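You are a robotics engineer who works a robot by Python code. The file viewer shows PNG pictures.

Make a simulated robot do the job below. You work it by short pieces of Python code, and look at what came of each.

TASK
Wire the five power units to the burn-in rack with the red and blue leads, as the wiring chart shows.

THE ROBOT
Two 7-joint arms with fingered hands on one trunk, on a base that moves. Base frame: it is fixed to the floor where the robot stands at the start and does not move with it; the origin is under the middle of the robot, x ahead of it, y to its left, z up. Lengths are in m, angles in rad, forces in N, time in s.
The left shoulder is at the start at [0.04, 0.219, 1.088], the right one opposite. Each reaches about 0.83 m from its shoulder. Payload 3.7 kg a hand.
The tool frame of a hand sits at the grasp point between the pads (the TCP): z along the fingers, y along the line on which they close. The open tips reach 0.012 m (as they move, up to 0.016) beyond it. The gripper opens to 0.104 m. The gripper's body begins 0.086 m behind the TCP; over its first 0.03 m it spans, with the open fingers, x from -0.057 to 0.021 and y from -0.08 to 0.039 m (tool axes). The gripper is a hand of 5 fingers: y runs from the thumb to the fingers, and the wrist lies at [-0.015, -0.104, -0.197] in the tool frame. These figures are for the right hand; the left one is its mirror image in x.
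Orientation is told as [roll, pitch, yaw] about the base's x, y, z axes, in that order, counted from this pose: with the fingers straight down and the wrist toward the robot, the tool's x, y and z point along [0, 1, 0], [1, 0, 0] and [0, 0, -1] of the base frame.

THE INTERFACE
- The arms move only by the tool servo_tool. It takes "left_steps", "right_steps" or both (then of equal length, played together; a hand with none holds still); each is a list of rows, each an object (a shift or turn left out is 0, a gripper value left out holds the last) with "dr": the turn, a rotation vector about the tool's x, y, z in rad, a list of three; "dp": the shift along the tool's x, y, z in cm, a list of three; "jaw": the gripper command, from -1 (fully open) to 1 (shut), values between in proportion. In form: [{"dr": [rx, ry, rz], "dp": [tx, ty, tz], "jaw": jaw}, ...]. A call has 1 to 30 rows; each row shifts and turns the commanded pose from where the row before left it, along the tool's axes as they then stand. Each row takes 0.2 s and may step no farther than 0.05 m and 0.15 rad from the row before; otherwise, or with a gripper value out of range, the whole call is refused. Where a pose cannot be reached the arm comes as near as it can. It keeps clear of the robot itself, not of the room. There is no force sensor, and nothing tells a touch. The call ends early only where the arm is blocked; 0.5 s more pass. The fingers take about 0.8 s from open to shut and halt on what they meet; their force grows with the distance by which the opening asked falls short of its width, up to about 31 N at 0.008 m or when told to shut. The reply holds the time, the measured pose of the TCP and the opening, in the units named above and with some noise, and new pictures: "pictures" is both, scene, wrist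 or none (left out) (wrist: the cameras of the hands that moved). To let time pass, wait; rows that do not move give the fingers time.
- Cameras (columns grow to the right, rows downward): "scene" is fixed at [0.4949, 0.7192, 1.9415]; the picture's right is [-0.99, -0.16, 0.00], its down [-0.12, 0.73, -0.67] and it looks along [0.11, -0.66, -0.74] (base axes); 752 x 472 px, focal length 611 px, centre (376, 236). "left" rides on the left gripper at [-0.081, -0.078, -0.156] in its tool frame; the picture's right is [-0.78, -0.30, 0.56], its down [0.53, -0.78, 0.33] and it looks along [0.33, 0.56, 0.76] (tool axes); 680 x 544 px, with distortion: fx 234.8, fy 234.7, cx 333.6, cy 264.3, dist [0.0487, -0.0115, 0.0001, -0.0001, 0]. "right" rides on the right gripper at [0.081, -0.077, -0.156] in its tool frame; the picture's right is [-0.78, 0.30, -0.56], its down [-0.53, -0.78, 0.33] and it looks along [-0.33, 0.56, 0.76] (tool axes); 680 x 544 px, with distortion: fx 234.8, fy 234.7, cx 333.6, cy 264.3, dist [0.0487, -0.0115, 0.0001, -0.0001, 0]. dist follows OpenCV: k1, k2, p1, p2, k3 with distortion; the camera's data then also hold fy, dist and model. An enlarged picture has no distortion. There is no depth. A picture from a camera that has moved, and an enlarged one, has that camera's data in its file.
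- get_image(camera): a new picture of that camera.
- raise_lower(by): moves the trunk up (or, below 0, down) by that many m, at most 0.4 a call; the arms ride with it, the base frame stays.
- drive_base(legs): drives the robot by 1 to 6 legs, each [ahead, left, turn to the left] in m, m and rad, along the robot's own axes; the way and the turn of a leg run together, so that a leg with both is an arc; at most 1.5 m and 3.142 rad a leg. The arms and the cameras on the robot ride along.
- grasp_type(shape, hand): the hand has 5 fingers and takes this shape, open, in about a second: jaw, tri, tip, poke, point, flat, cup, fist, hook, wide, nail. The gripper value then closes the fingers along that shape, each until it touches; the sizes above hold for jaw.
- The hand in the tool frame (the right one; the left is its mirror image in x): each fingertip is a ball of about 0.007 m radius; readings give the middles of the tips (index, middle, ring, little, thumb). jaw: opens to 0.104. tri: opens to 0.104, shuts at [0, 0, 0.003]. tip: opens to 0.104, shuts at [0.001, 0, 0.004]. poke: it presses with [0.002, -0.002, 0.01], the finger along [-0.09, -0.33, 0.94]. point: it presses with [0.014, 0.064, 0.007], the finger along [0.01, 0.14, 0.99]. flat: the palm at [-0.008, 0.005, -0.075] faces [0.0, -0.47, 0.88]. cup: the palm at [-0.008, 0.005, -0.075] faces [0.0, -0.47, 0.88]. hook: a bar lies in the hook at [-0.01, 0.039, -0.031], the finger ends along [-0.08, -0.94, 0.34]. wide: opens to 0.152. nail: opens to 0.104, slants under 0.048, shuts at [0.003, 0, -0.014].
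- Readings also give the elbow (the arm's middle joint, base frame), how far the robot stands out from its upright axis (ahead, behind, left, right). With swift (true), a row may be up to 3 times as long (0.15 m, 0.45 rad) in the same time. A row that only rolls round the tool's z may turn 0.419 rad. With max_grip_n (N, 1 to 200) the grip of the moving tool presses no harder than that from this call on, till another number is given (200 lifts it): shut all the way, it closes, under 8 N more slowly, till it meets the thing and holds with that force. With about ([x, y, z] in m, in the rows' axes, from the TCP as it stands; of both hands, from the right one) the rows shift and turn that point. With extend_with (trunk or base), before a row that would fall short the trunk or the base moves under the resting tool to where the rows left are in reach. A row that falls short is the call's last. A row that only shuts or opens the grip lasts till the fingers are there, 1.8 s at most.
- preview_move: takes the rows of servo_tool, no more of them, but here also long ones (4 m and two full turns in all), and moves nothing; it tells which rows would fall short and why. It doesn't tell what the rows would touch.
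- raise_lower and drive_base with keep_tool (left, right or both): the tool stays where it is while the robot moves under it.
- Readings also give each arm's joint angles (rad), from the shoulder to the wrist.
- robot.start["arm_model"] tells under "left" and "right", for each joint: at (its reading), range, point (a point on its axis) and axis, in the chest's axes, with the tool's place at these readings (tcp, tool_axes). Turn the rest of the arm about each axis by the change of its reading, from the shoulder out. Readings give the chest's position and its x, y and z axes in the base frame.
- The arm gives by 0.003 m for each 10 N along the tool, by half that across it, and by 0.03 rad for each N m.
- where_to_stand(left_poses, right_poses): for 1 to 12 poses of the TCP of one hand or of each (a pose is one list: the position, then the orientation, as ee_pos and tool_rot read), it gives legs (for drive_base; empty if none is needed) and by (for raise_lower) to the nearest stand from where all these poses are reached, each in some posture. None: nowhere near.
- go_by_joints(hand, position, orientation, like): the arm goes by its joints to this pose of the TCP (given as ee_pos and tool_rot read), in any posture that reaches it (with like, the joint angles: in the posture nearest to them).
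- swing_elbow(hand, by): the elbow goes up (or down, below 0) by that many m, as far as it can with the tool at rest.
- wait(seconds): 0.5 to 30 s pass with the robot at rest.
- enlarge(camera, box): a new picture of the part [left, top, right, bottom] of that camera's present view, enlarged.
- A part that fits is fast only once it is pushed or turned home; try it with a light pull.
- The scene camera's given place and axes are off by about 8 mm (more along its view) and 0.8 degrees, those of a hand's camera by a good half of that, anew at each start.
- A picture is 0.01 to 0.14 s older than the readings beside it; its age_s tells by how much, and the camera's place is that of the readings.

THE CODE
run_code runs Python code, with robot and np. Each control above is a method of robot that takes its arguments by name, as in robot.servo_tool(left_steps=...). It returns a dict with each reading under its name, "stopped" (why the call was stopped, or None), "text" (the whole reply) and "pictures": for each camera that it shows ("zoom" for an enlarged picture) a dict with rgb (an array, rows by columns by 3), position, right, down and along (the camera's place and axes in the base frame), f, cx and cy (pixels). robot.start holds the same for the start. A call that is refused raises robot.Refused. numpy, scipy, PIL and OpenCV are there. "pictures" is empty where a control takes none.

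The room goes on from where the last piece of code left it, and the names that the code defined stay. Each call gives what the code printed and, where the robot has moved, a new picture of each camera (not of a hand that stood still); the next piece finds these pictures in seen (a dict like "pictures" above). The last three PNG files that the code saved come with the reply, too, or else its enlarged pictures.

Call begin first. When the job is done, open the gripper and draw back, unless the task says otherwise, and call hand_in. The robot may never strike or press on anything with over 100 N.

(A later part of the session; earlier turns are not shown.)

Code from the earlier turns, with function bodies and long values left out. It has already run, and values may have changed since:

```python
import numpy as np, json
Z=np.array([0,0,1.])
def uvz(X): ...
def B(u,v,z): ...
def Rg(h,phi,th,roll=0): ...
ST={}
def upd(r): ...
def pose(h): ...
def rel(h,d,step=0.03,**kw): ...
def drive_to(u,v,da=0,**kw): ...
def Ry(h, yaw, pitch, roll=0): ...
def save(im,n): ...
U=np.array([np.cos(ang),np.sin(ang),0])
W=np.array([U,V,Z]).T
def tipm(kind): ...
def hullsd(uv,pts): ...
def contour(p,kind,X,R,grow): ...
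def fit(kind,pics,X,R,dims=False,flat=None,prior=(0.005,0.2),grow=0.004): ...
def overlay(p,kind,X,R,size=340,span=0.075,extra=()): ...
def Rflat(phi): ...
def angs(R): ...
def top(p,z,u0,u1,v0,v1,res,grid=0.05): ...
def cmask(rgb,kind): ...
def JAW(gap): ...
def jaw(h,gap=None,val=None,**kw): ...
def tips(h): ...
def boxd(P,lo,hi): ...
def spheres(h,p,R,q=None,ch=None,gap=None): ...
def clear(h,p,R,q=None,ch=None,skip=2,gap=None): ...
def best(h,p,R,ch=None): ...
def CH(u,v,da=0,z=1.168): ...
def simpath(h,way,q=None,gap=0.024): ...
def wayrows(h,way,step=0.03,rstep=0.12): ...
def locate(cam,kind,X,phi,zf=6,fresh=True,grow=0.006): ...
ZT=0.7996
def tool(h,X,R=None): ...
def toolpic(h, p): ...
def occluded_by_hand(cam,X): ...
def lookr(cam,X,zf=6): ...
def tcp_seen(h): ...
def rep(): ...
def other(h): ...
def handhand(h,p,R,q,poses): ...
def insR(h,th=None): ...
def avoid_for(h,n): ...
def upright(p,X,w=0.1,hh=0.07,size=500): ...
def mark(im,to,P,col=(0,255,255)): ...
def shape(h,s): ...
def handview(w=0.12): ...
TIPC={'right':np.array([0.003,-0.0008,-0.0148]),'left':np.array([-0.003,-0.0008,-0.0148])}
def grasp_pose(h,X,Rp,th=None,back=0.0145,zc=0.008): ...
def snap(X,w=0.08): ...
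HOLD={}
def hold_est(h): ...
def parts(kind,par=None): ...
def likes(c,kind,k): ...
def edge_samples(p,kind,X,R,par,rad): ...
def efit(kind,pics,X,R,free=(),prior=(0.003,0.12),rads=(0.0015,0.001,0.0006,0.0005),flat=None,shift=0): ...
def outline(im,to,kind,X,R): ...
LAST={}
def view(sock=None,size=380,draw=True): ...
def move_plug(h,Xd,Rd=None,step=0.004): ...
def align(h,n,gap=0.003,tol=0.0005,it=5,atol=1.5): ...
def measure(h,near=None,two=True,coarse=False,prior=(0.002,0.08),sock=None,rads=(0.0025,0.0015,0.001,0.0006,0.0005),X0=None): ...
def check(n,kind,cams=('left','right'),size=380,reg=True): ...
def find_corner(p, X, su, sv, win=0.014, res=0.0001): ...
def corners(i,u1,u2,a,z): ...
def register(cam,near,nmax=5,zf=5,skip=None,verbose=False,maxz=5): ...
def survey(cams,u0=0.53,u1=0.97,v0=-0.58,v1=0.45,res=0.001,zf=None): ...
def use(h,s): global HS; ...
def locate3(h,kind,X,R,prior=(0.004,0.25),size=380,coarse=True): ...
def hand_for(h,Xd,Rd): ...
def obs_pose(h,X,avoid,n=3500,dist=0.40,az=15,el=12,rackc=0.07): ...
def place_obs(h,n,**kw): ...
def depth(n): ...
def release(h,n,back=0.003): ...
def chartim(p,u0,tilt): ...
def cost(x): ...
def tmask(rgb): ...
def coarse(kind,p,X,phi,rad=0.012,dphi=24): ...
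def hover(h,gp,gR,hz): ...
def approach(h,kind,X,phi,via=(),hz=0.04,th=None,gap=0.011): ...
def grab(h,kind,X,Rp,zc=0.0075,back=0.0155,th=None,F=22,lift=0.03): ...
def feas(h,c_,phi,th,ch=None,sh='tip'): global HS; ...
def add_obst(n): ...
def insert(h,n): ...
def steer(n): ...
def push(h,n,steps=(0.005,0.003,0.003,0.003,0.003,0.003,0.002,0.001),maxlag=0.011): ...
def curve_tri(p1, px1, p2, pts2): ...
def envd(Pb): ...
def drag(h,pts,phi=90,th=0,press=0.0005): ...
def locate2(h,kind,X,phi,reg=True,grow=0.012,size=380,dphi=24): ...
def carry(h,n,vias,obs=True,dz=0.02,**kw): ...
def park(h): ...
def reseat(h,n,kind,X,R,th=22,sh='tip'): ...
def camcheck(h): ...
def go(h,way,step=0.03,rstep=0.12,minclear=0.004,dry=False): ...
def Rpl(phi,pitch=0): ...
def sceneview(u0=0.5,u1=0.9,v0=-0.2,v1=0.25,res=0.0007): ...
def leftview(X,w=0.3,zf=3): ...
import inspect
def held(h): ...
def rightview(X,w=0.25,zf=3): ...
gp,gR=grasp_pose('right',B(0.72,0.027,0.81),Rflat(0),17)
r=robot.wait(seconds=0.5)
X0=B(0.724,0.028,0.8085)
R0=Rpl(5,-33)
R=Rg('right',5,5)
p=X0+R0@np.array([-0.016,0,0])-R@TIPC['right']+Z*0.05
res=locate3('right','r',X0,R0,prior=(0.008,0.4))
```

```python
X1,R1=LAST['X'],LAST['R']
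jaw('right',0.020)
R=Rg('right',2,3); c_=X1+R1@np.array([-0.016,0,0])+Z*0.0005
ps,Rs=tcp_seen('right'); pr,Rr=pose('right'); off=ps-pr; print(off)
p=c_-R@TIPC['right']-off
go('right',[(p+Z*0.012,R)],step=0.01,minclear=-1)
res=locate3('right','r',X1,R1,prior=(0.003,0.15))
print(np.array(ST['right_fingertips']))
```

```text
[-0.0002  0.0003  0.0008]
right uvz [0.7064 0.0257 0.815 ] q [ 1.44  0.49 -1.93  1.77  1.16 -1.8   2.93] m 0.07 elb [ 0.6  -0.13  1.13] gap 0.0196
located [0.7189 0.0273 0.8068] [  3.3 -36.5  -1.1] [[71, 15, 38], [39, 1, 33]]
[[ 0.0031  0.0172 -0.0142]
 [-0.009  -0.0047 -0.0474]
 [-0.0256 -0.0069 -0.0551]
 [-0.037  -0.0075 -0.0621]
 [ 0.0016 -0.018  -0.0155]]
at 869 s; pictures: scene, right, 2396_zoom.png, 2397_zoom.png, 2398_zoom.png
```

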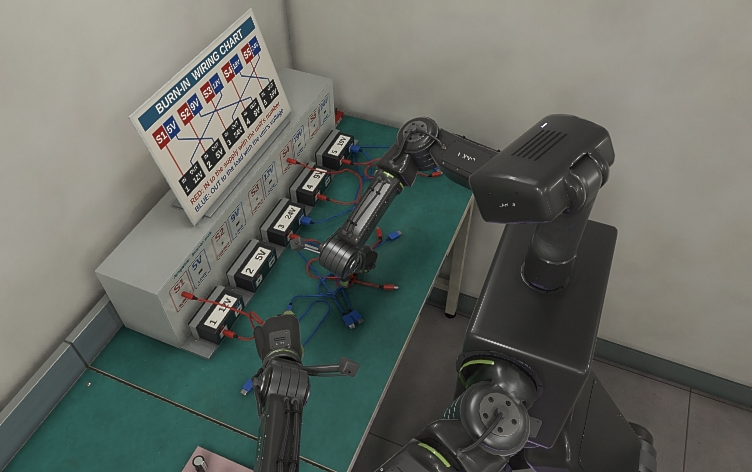

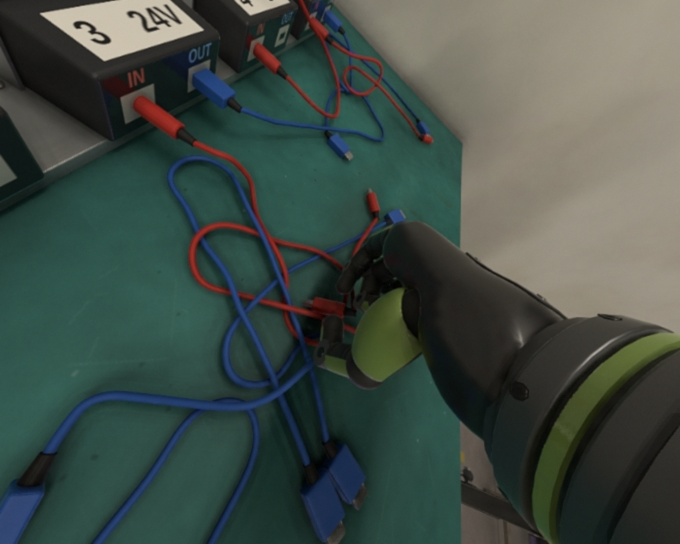

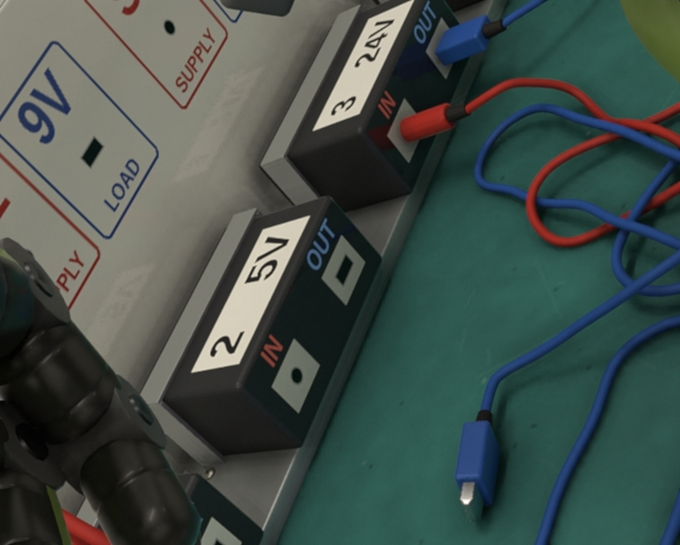

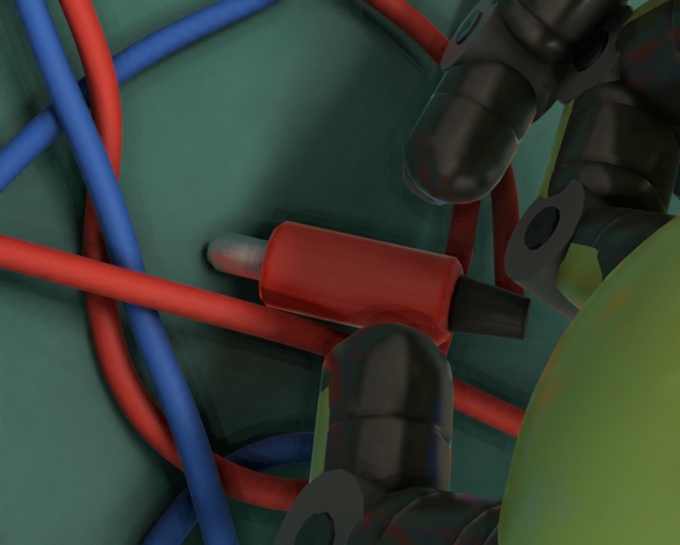

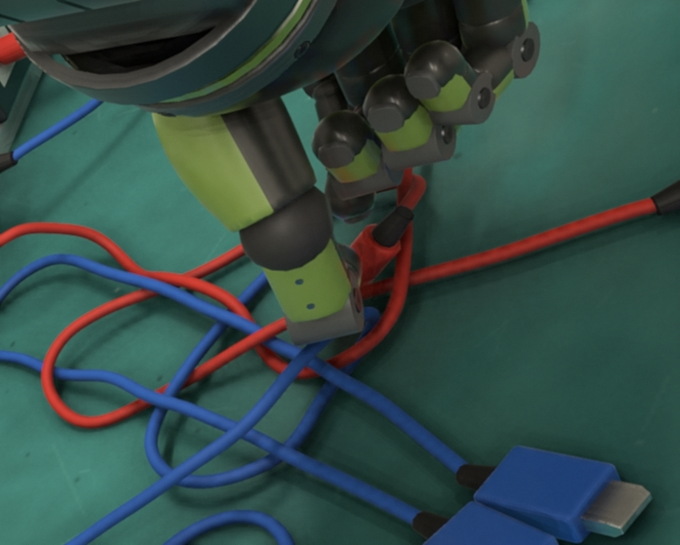

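```python
X1,R1=LAST['X'],LAST['R']
c_=X1+R1@np.array([-0.0175,0,0])+Z*0.0005
ps,Rs=tcp_seen('right'); pr,Rr=pose('right'); off=ps-pr
p=c_-R@TIPC['right']-off
go('right',[(p,R)],step=0.004,minclear=-1)
res=locate3('right','r',X1,R1,prior=(0.003,0.15))
ps,Rs=tcp_seen('right'); print('tipc',uvz(ps+Rs@TIPC['right']),'plug pt',uvz(LAST['X']+LAST['R']@np.array([-0.0175,0,0])))
```

```text
right uvz [0.7026 0.0253 0.8036] q [ 1.45  0.48 -1.97  1.79  1.17 -1.78  2.96] m 0.04 elb [ 0.6  -0.13  1.12] gap 0.0197
right reg ['C3a', 'O4'] [0.04 0.02] [-0.3 -2.6 -0.3] [-0.3 -0.2 -0.2]
located [0.717  0.0261 0.8056] [  2.2 -27.4  -1.9] [[74, 24, 23], [39, 0, 23]]
tipc [0.7051 0.0256 0.8174] plug pt [0.7014 0.0254 0.8136]
at 870 s; pictures: scene, right, 2406_zoom.png, 2407_zoom.png, 2408_zoom.png
```

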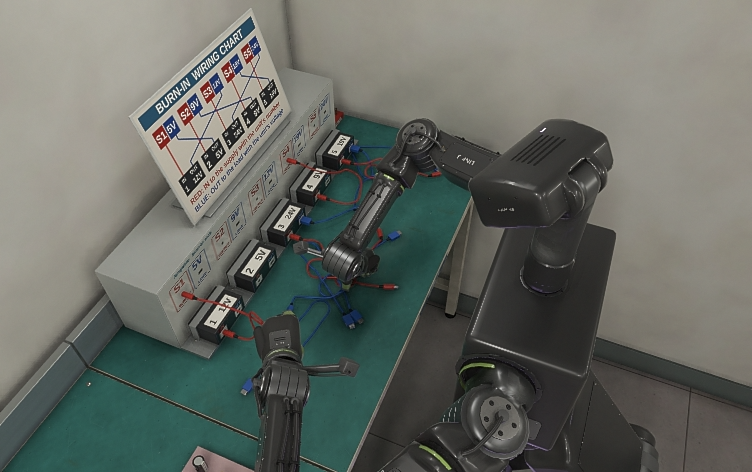

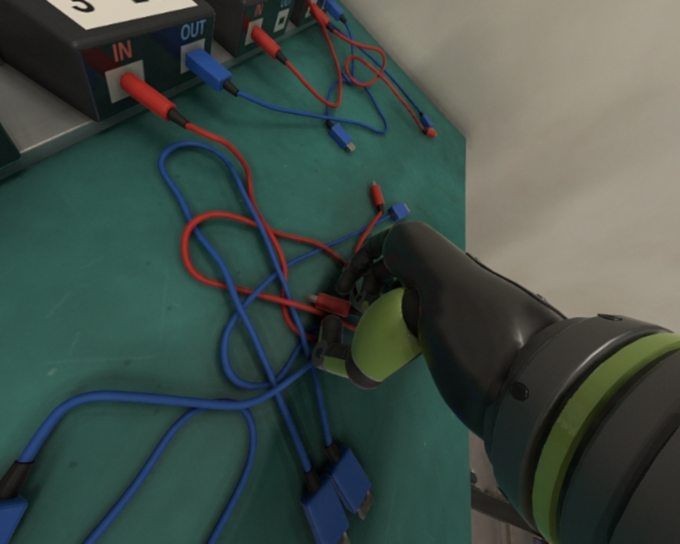

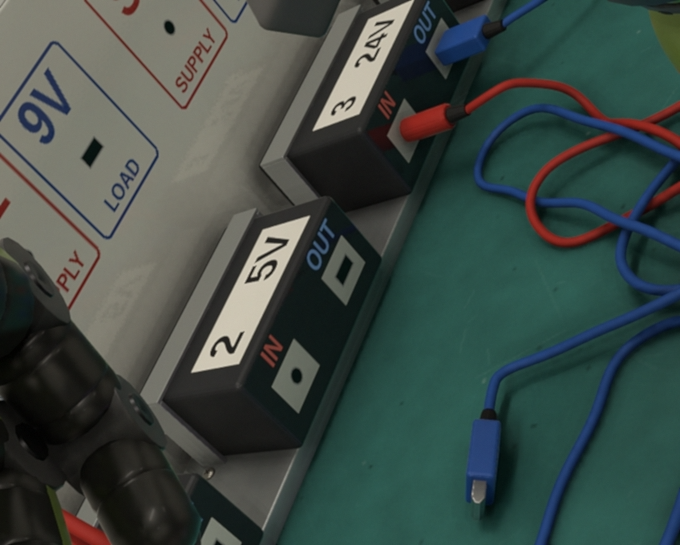

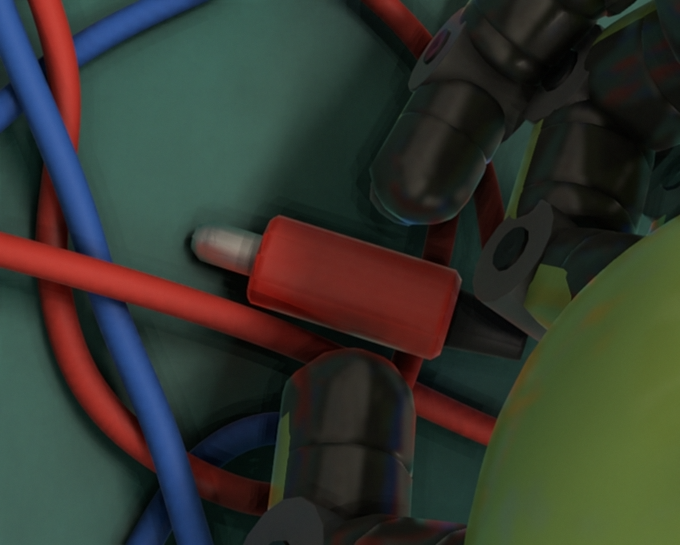

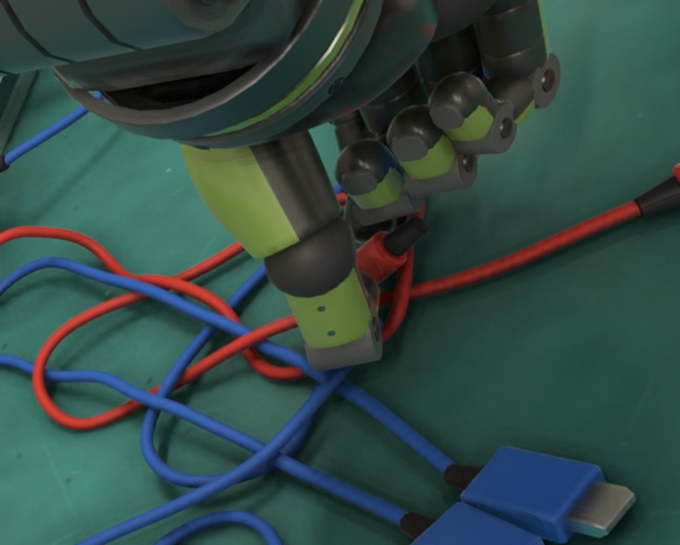

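```python
p=p-U*0.003-Z*0.004
go('right',[(p,R)],step=0.003,minclear=-1)
res=locate3('right','r',LAST['X'],LAST['R'],prior=(0.003,0.15))
ps,Rs=tcp_seen('right'); print('tipc',uvz(ps+Rs@TIPC['right']),'plug pt',uvz(LAST['X']+LAST['R']@np.array([-0.0175,0,0])))
X1,R1=LAST['X'],LAST['R']
jaw('right',val=1,max_grip_n=5); print(ST['right_finger_gap'])
rel('right',[0,0,0.008],step=0.004)
jaw('right',val=1,max_grip_n=15); print(ST['right_finger_gap'])
save(lookr('right',X1+Z*0.008,0.06)['rgb'] if False else leftview(B(0.70,0.025,0.825),0.12,6),'b.png')
r=robot.enlarge(camera='right',box=[270,240,400,350]); save(r['pictures']['zoom']['rgb'],'a.png')
```

```text
right uvz [0.6998 0.0259 0.7992] q [ 1.44  0.48 -1.97  1.78  1.17 -1.77  2.95] m 0.05 elb [ 0.6  -0.13  1.12] gap 0.0199
right reg ['C3a'] [0.01] [-1.3 -0.6 -0.8] [-0.3  0.4  0.1]
located [0.7152 0.0281 0.8079] [  6.5 -17.1  -0.3] [[73, 16, 16], [28, 5, 12]]
tipc [0.7024 0.0261 0.8137] plug pt [0.6985 0.0262 0.8131]
0.0073
0.004
at 874 s; pictures: scene, right, b.png, a.png
```

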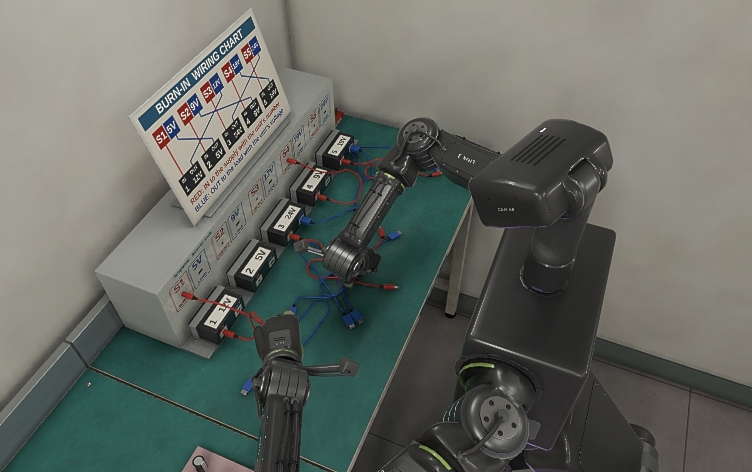

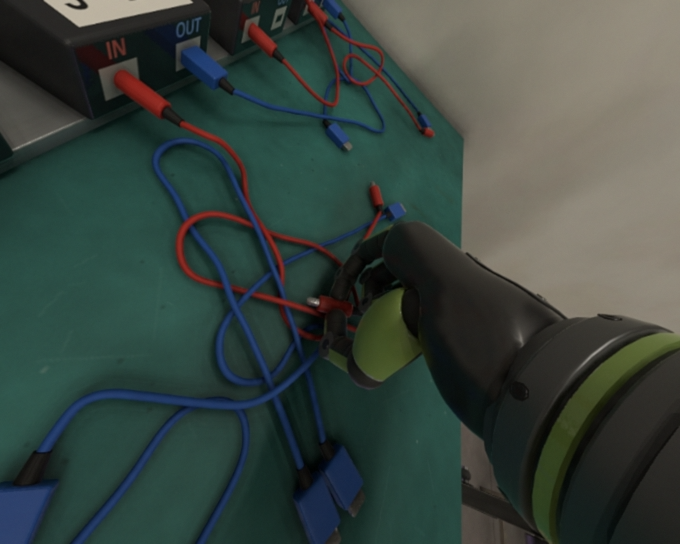

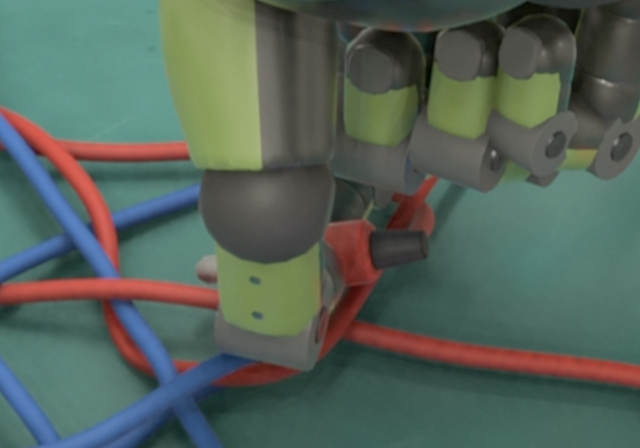

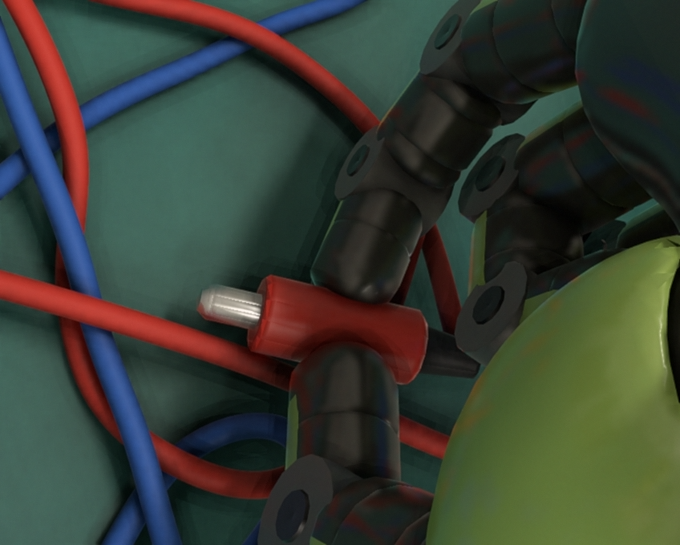

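```python
rel('right',[0,0,0.012],step=0.006)
p,R=pose('right')
Xg=p+R@(TIPC['right']+np.array([0.0135,0,0.003])); 
HOLD['right']=('r',R.T@(Xg-p),R.T@Rpl(3,-8))
measure('right',two=False,coarse=True,prior=(0.003,0.2))
print(HOLD['right'])
X,Rp=held('right'); print(uvz(X),angs(Rp))
pit=angs(Rp)[1]
way=[hand_for('right',B(0.69,0.03,0.842),Rpl(40,pit)),hand_for('right',B(0.662,0.035,0.842),Rpl(90,pit)),hand_for('right',B(0.617,-0.012,0.838),Rpl(160,pit)),hand_for('right',B(0.618,-0.063,0.825),Rpl(215,0))]
go('right',way,step=0.015,dry=True)
```

```text
plug [0.7221 0.0408 0.8552] [16.5  8.9  0.6] [[13, 8, 10]] tool [ 24.9 -15.1 -35.9] gap 0.004
('r', array([ 0.0249, -0.0151, -0.0359]), array([[ 0.9624, -0.2511, -0.1035],
       [-0.248 , -0.9678,  0.0419],
       [-0.1107, -0.0147, -0.9937]]))
[0.7213 0.0417 0.8565] [16.5  9.   0.5]
(0.002, 4, 'table') 0.03 0.0002 [ 1.55  1.14 -2.13  1.77  2.24 -0.85 -1.79] every row is in reach
at 875 s; pictures: scene, right, 2428_zoom.png, 2429_zoom.png, 2430_zoom.png
```

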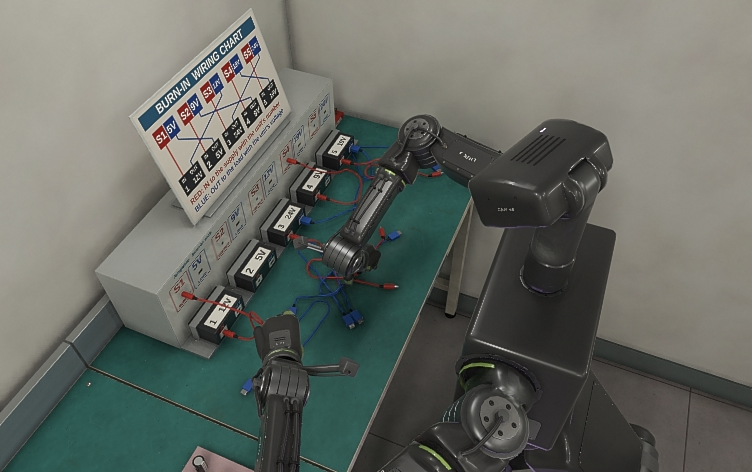

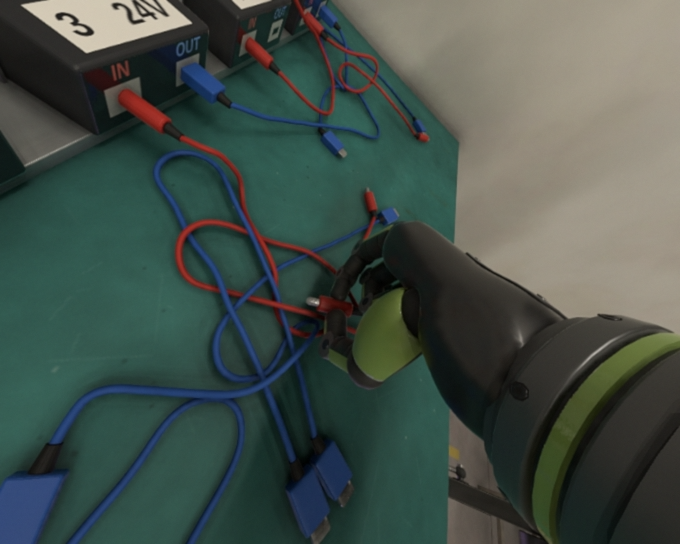

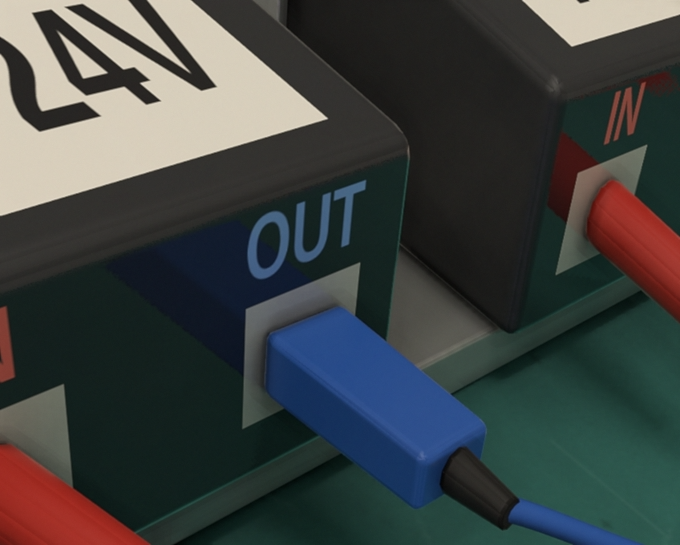

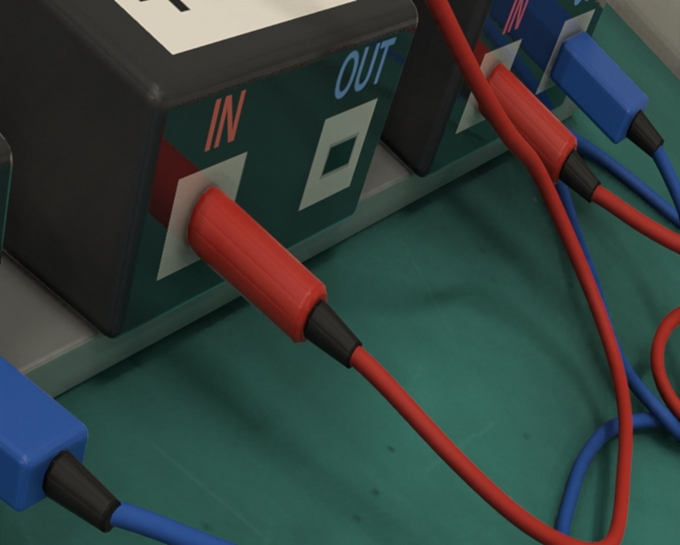

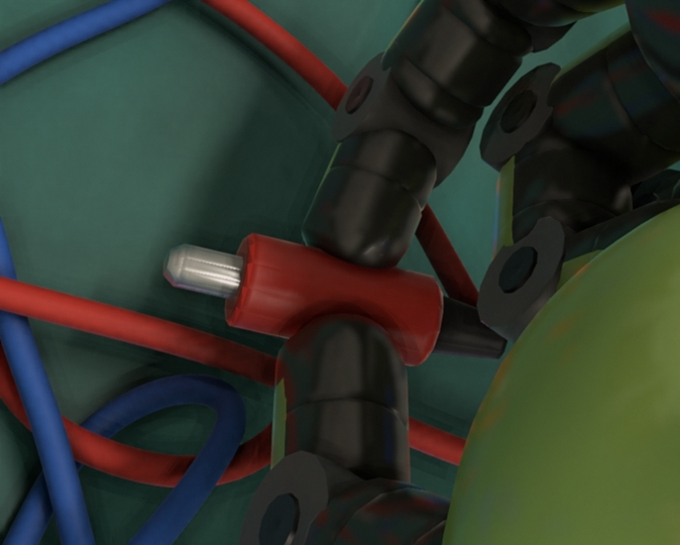

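```python
p,R=pose('right')
HOLD['right']=('r',np.array([0.017,-0.001,-0.0135]),R.T@Rpl(3,0))
measure('right',two=False,prior=(0.0012,0.1))
X,Rp=held('right'); print(uvz(X),angs(Rp))
pit=angs(Rp)[1]
way=[hand_for('right',B(0.69,0.03,0.842),Rpl(40,pit)),hand_for('right',B(0.662,0.035,0.842),Rpl(90,pit)),hand_for('right',B(0.617,-0.012,0.838),Rpl(160,pit)),hand_for('right',B(0.618,-0.063,0.825),Rpl(215,0))]
go('right',way[:2],step=0.012)
save(leftview(B(0.68,0.0,0.82),0.2,4),'a.png')
go('right',way[2:],step=0.012)
save(leftview(B(0.67,-0.02,0.82),0.2,4),'b.png')
```

```text
plug [0.7129 0.0321 0.8304] [18.6  0.9 -0. ] [[51, 26, 11]] tool [ 14.3  -6.6 -11.6] gap 0.004
[0.7122 0.033  0.8317] [18.5  1.  -0.1]
right uvz [0.6636 0.0182 0.8278] q [ 1.59  0.89 -2.19  2.32  0.48 -1.33  2.05] m 0.19 elb [ 0.52 -0.23  1.16] gap 0.004
right uvz [ 0.6298 -0.0525  0.8135] q [ 1.51  1.16 -2.    1.75  2.2  -1.04 -1.61] m 0.57 elb [ 0.46 -0.28  1.14] gap 0.004
at 883 s; pictures: scene, right, a.png, b.png
```

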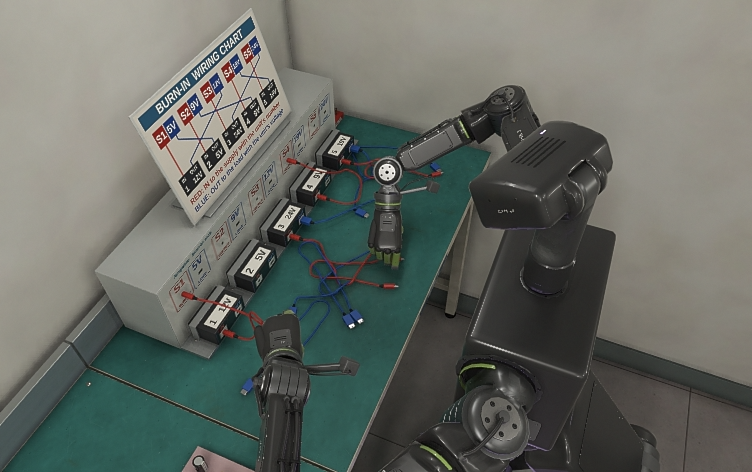

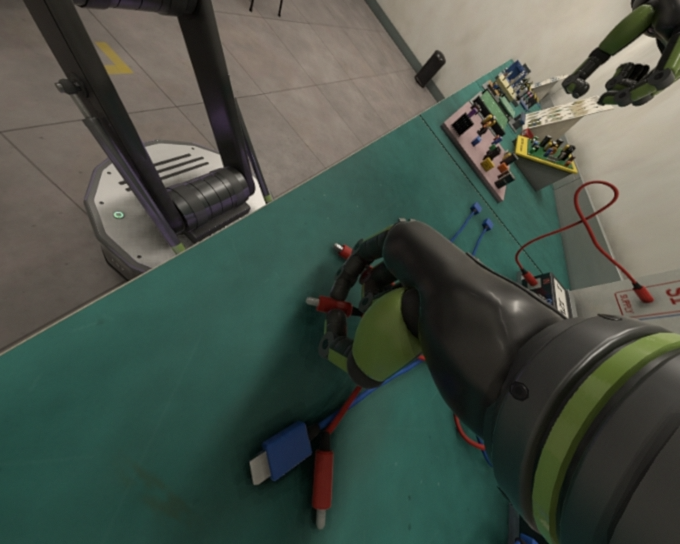

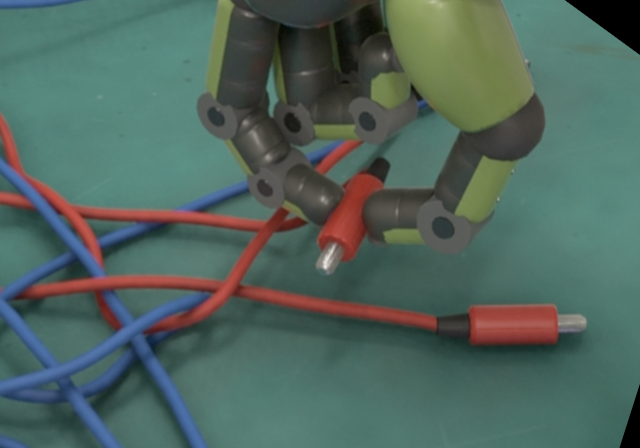

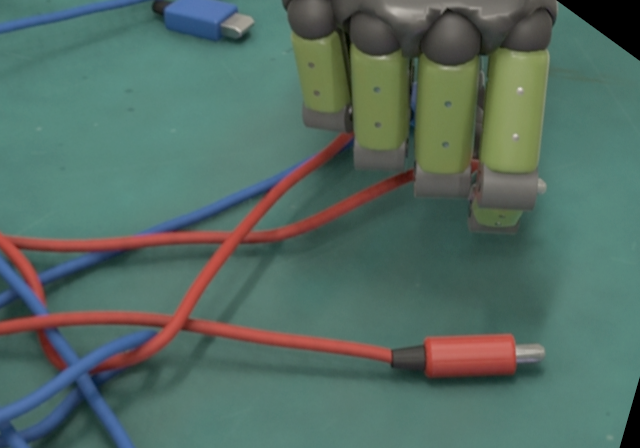

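```python
go('right',[hand_for('right',B(0.618,-0.063,0.8085),Rpl(215,0))],step=0.006,minclear=-1)
jaw('right',0.024); HOLD.pop('right')
rel('right',[0,0,0.02],step=0.01); rel('right',[0,0,0.06])
go('right',[(B(0.68,-0.10,0.94),Rg('right',140,5)),(B(0.74,-0.16,0.97),Ry('right',10,0))])
use('right','tip'); jaw('right',0.036)
m=survey(['right'],0.55,0.90,-0.25,0.25,0.0005,zf=2.2); save(m,'a.png')
```

```text
right uvz [ 0.6291 -0.0516  0.7955] q [ 1.44  1.13 -1.98  1.71  2.18 -1.   -1.65] m 0.58 elb [ 0.47 -0.28  1.14] gap 0.004
right uvz [ 0.7388 -0.1593  0.9697] q [ 1.7   1.47 -1.72  1.95  1.34 -0.93  0.4 ] m 0.56 elb [ 0.37 -0.31  1.17] gap 0.0242
at 894 s; pictures: scene, right, a.png
```

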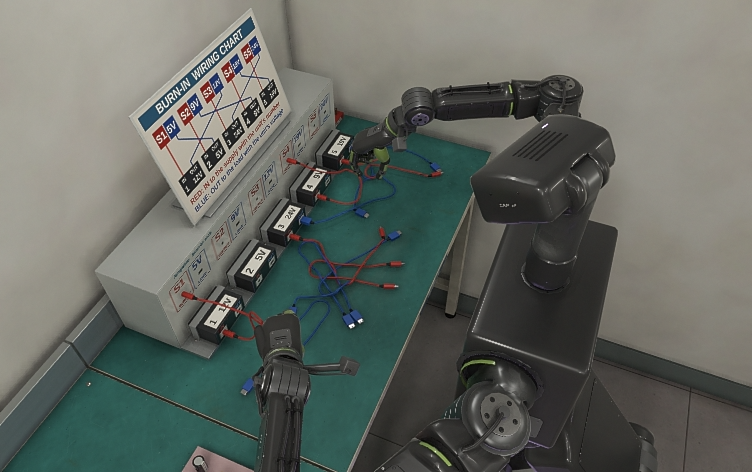

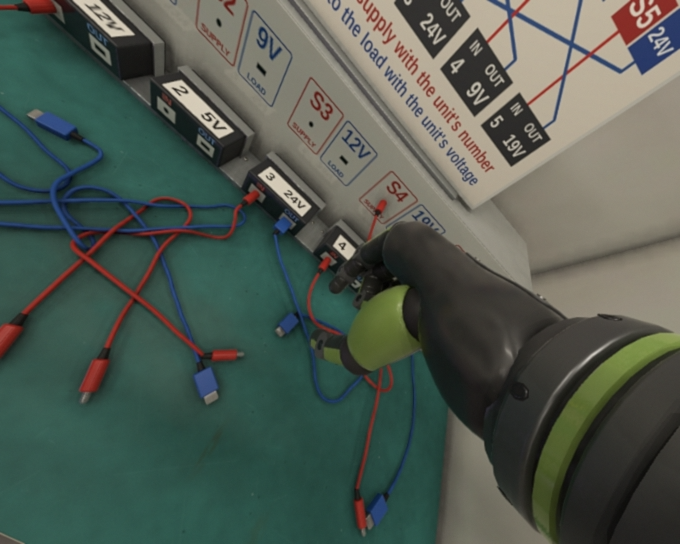

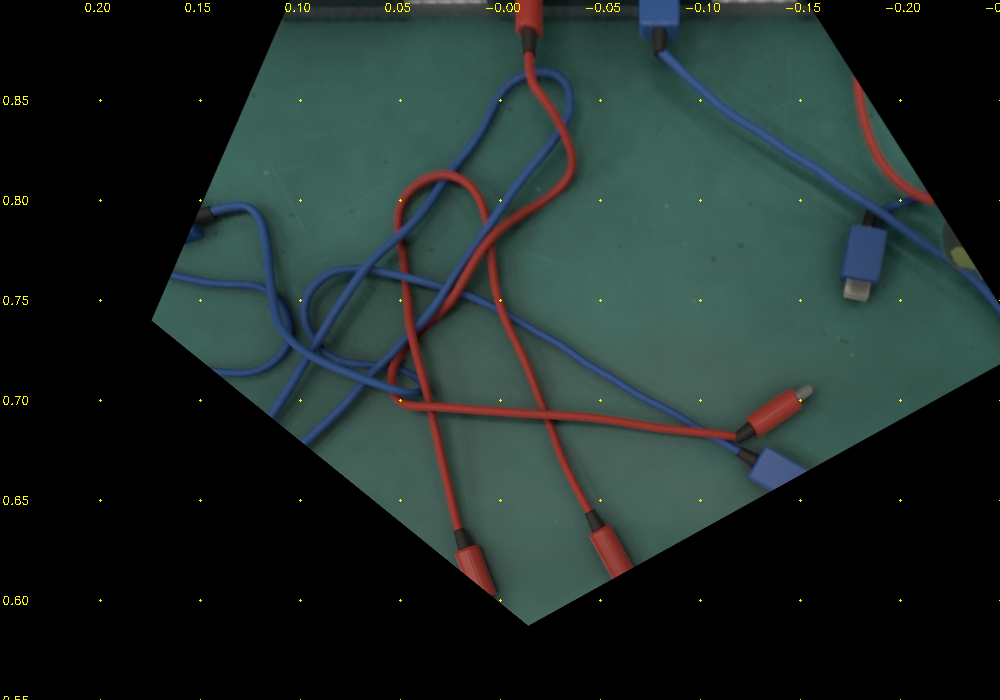

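```python
for ph in (-40,-30,-20,-10,0): print(ph,feas('right',(0.715,-0.13),ph,17,sh='nail'))
go('left',[(B(0.64,0.40,0.99),Ry('left',-55,20))])
Xg=B(0.785,0.18,ZT+0.005)
gp,gR=grasp_pose('right',Xg,Rflat(100),3); hv=hover('right',gp,gR,0.04)
go('right',[(B(0.76,0.02,0.93),Rg('right',95,3)),(hv+Z*0.03,gR),(hv,gR)])
c_=lookr('right',Xg,0.07); print(type(c_))
r=robot.enlarge(camera='right',box=[230,230,400,380]); save(r['pictures']['zoom']['rgb'],'a.png')
save(leftview(Xg,0.12,6),'b.png')
```

```text
-40 (0.06, 0.132, 'unit', array([ 1.4,  0.7, -2. ,  1.6,  1.2, -1.7, -2.9]))
-30 (0.03, 0.138, 'unit', array([ 0.3,  0. ,  0. ,  1.7, -0.8, -2. ,  1.9]))
-20 (0.07, 0.145, 'unit', array([ 0.2,  0.1, -0. ,  1.8, -0.6, -1.9,  1.8]))
-10 (0.16, 0.154, 'unit', array([ 1. ,  0.9, -1.5,  1.8,  0.7, -1.8,  2.8]))
0 (0.27, 0.165, 'unit', array([ 1. ,  1. , -1.6,  1.9,  0.6, -1.7,  2.7]))
left uvz [0.6397 0.4019 0.9901] q [ 1.96  1.49 -2.1   2.36  1.68 -0.46 -0.23] m 0.16 elb [0.35 0.75 1.18] gap 0.0235
right uvz [0.7674 0.1776 0.8497] q [ 1.41  0.52 -1.78  1.86  0.69 -1.13  1.46] m 0.65 elb [ 0.6  -0.14  1.12] gap 0.0368
Traceback (most recent call last):
  File "code126", line 6, in <module>
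    c_=lookr('right',Xg,0.07); print(type(c_))
  File "code29", line 31, in lookr
    def lookr(cam,X,zf=6): return corr(look(cam,X,zf),cam,CAL[cam]+REG[cam])
                                       ~~~~^^^^^^^^^^
  File "code13", line 15, in look
    z=robot.enlarge(camera=cam,box=[int(round(x)) for x in (c[0]-w,c[1]-h,c[0]+w,c[1]+h)])['pictures']['zoom']
      ~~~~~~~~~~~~~^^^^^^^^^^^^^^^^^^^^^^^^^^^^^^^^^^^^^^^^^^^^^^^^^^^^^^^^^^^^^^^^^^^^^^^
Refused: -9034 is not a number from 0 to 680
at 900 s; pictures: scene, right, left
```

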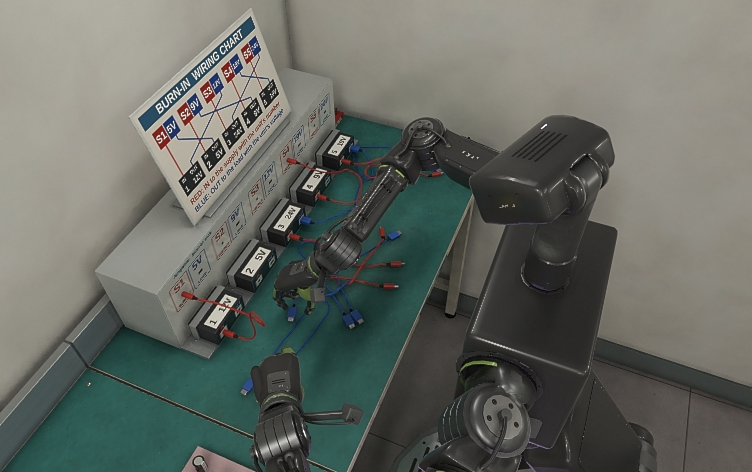

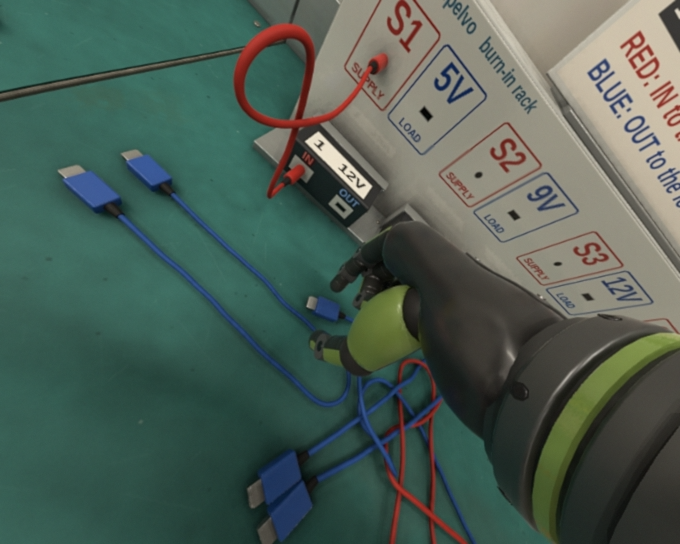

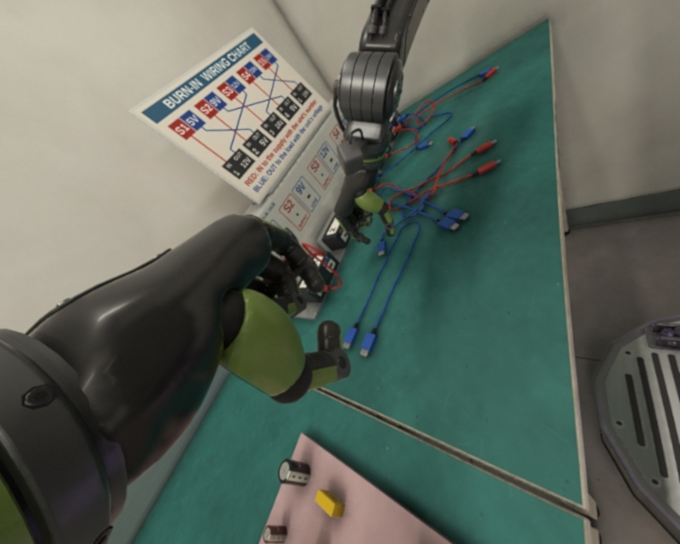

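```python
r=robot.enlarge(camera='right',box=[270,255,390,351]); save(r['pictures']['zoom']['rgb'],'a.png')
save(leftview(Xg,0.1,6),'b.png')
```

```text
at 900 s; pictures: a.png, b.png
```

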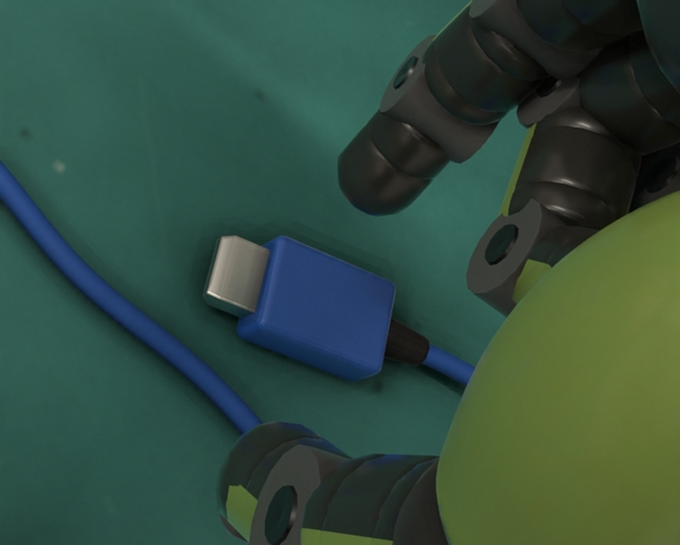

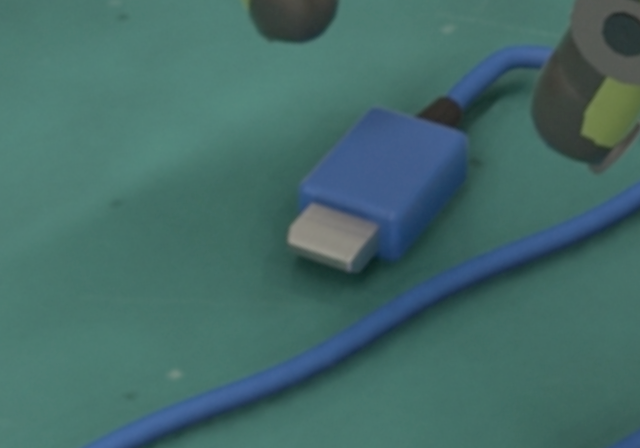

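```python
jaw('right',0.028)
Xp,Rp,a=locate2('right','b',Xg,108); save(a,'a.png')
a=grab('right','b',Xp,Rp,th=3,F=14,lift=0.025); save(a,'b.png')
```

```text
located [0.7841 0.1777 0.8046] 106.9 [[126, 13, 33]] 0.78 dz -0.4 [106.9   0.   -0.8]
located [0.7839 0.1777 0.8046] 106.8 [[110, 15, 37]] 0.84 dz -0.1 [106.6  -0.4   0.4]
grab z 0.8123 want 0.8106 gap 0.0171 0.015
plug [0.7837 0.1785 0.8281] [107.4  -1.1   1.7] [[73, 15, 28]] tool [15.8 -0.6  7.8] gap 0.015
at 908 s; pictures: scene, right, a.png, b.png
```

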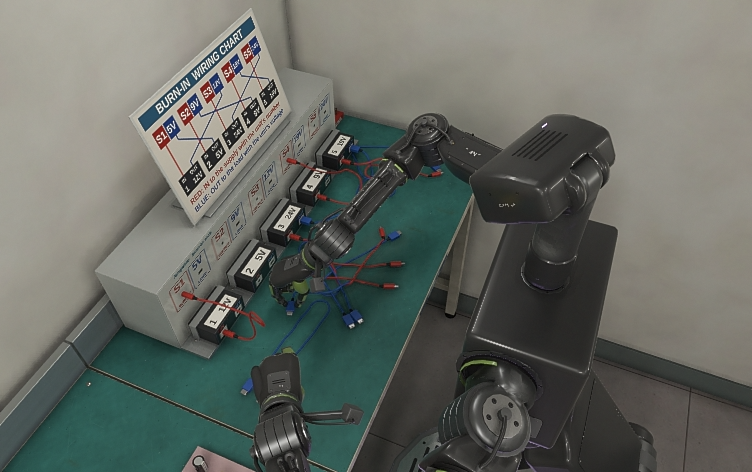

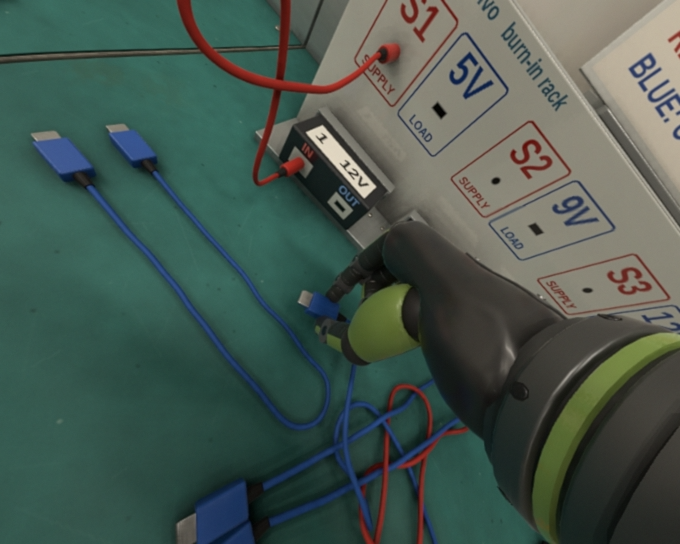

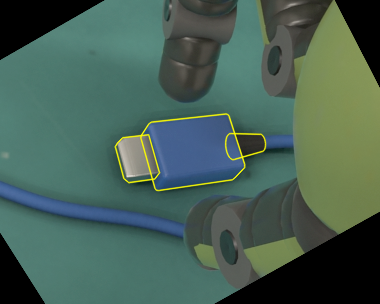

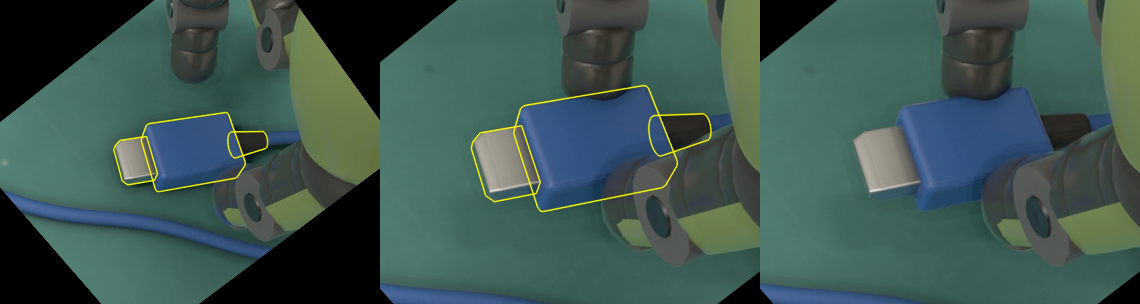

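```python
way=[hand_for('right',B(0.76,0.14,0.89),Rpl(125,0)),hand_for('right',B(0.72,0.05,0.935),Rpl(170,0)),hand_for('right',B(0.735,-0.045,0.905),Rpl(215,0)),hand_for('right',B(0.772,-0.105,0.84),Rpl(240,0)),hand_for('right',B(0.778,-0.108,0.818),Rpl(240,0))]
go('right',way,step=0.015)
go('left',[(B(0.68,0.33,0.98),Ry('left',-55,20))])
save(leftview(B(0.74,-0.01,0.81),0.28,3),'a.png')
```

```text
right uvz [ 0.7865 -0.0937  0.8252] q [ 1.33  0.27 -1.75  0.13  1.98 -1.95 -2.71] m 0.06 elb [ 0.62 -0.06  1.09] gap 0.015
left uvz [0.6795 0.3318 0.9795] q [ 1.87  1.14 -2.06  2.29  1.14 -0.36  0.44] m 0.22 elb [0.45 0.72 1.2 ] gap 0.0235
at 916 s; pictures: scene, right, left, a.png
```

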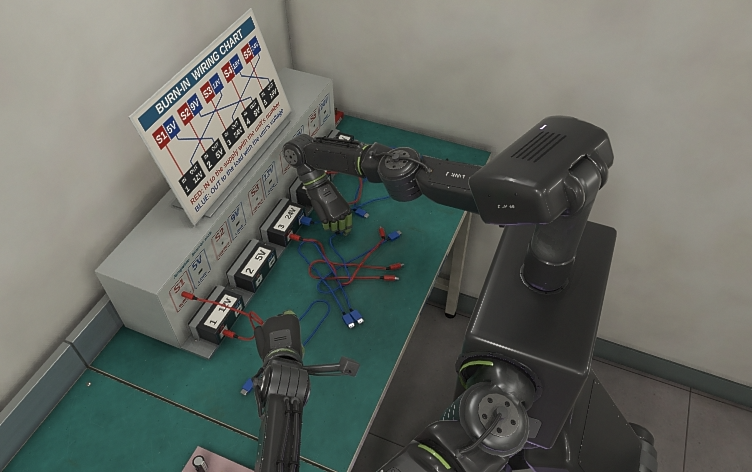

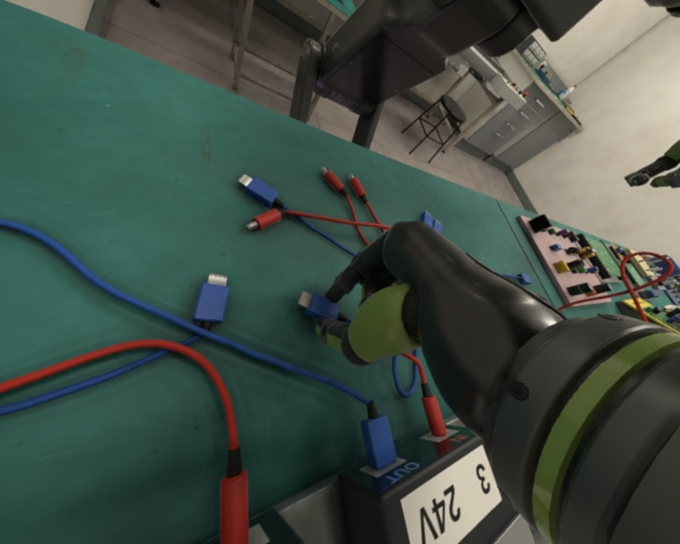

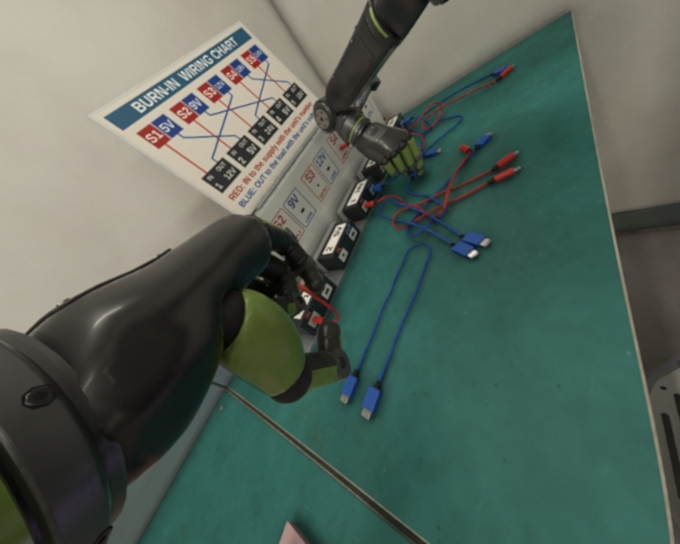

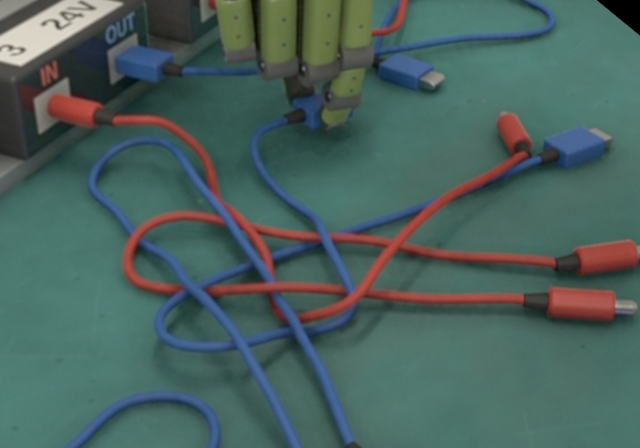

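```python
go('right',[hand_for('right',B(0.772,-0.103,0.814),Rpl(228,0)),hand_for('right',B(0.772,-0.103,0.808),Rpl(228,0))],step=0.006,minclear=-1)
jaw('right',0.032); HOLD.pop('right')
rel('right',[-0.003,0,0.02],step=0.01); rel('right',[-0.03,0,0.05])
go('right',[(B(0.72,-0.14,0.94),Rg('right',150,5)),(B(0.73,-0.20,0.95),Ry('right',10,0))])
m=survey(['right'],0.57,0.88,-0.30,0.10,0.0005,zf=2.5); save(m,'a.png')
```

```text
right uvz [ 0.7812 -0.0915  0.8144] q [ 1.31  0.44 -1.67  0.4   2.06 -1.83 -2.42] m 0.18 elb [ 0.6  -0.12  1.09] gap 0.0144
right uvz [ 0.7308 -0.2008  0.95  ] q [ 1.46  1.53 -1.54  1.89  1.38 -0.86  0.26] m 0.63 elb [ 0.35 -0.32  1.17] gap 0.0329
at 926 s; pictures: scene, right, a.png
```

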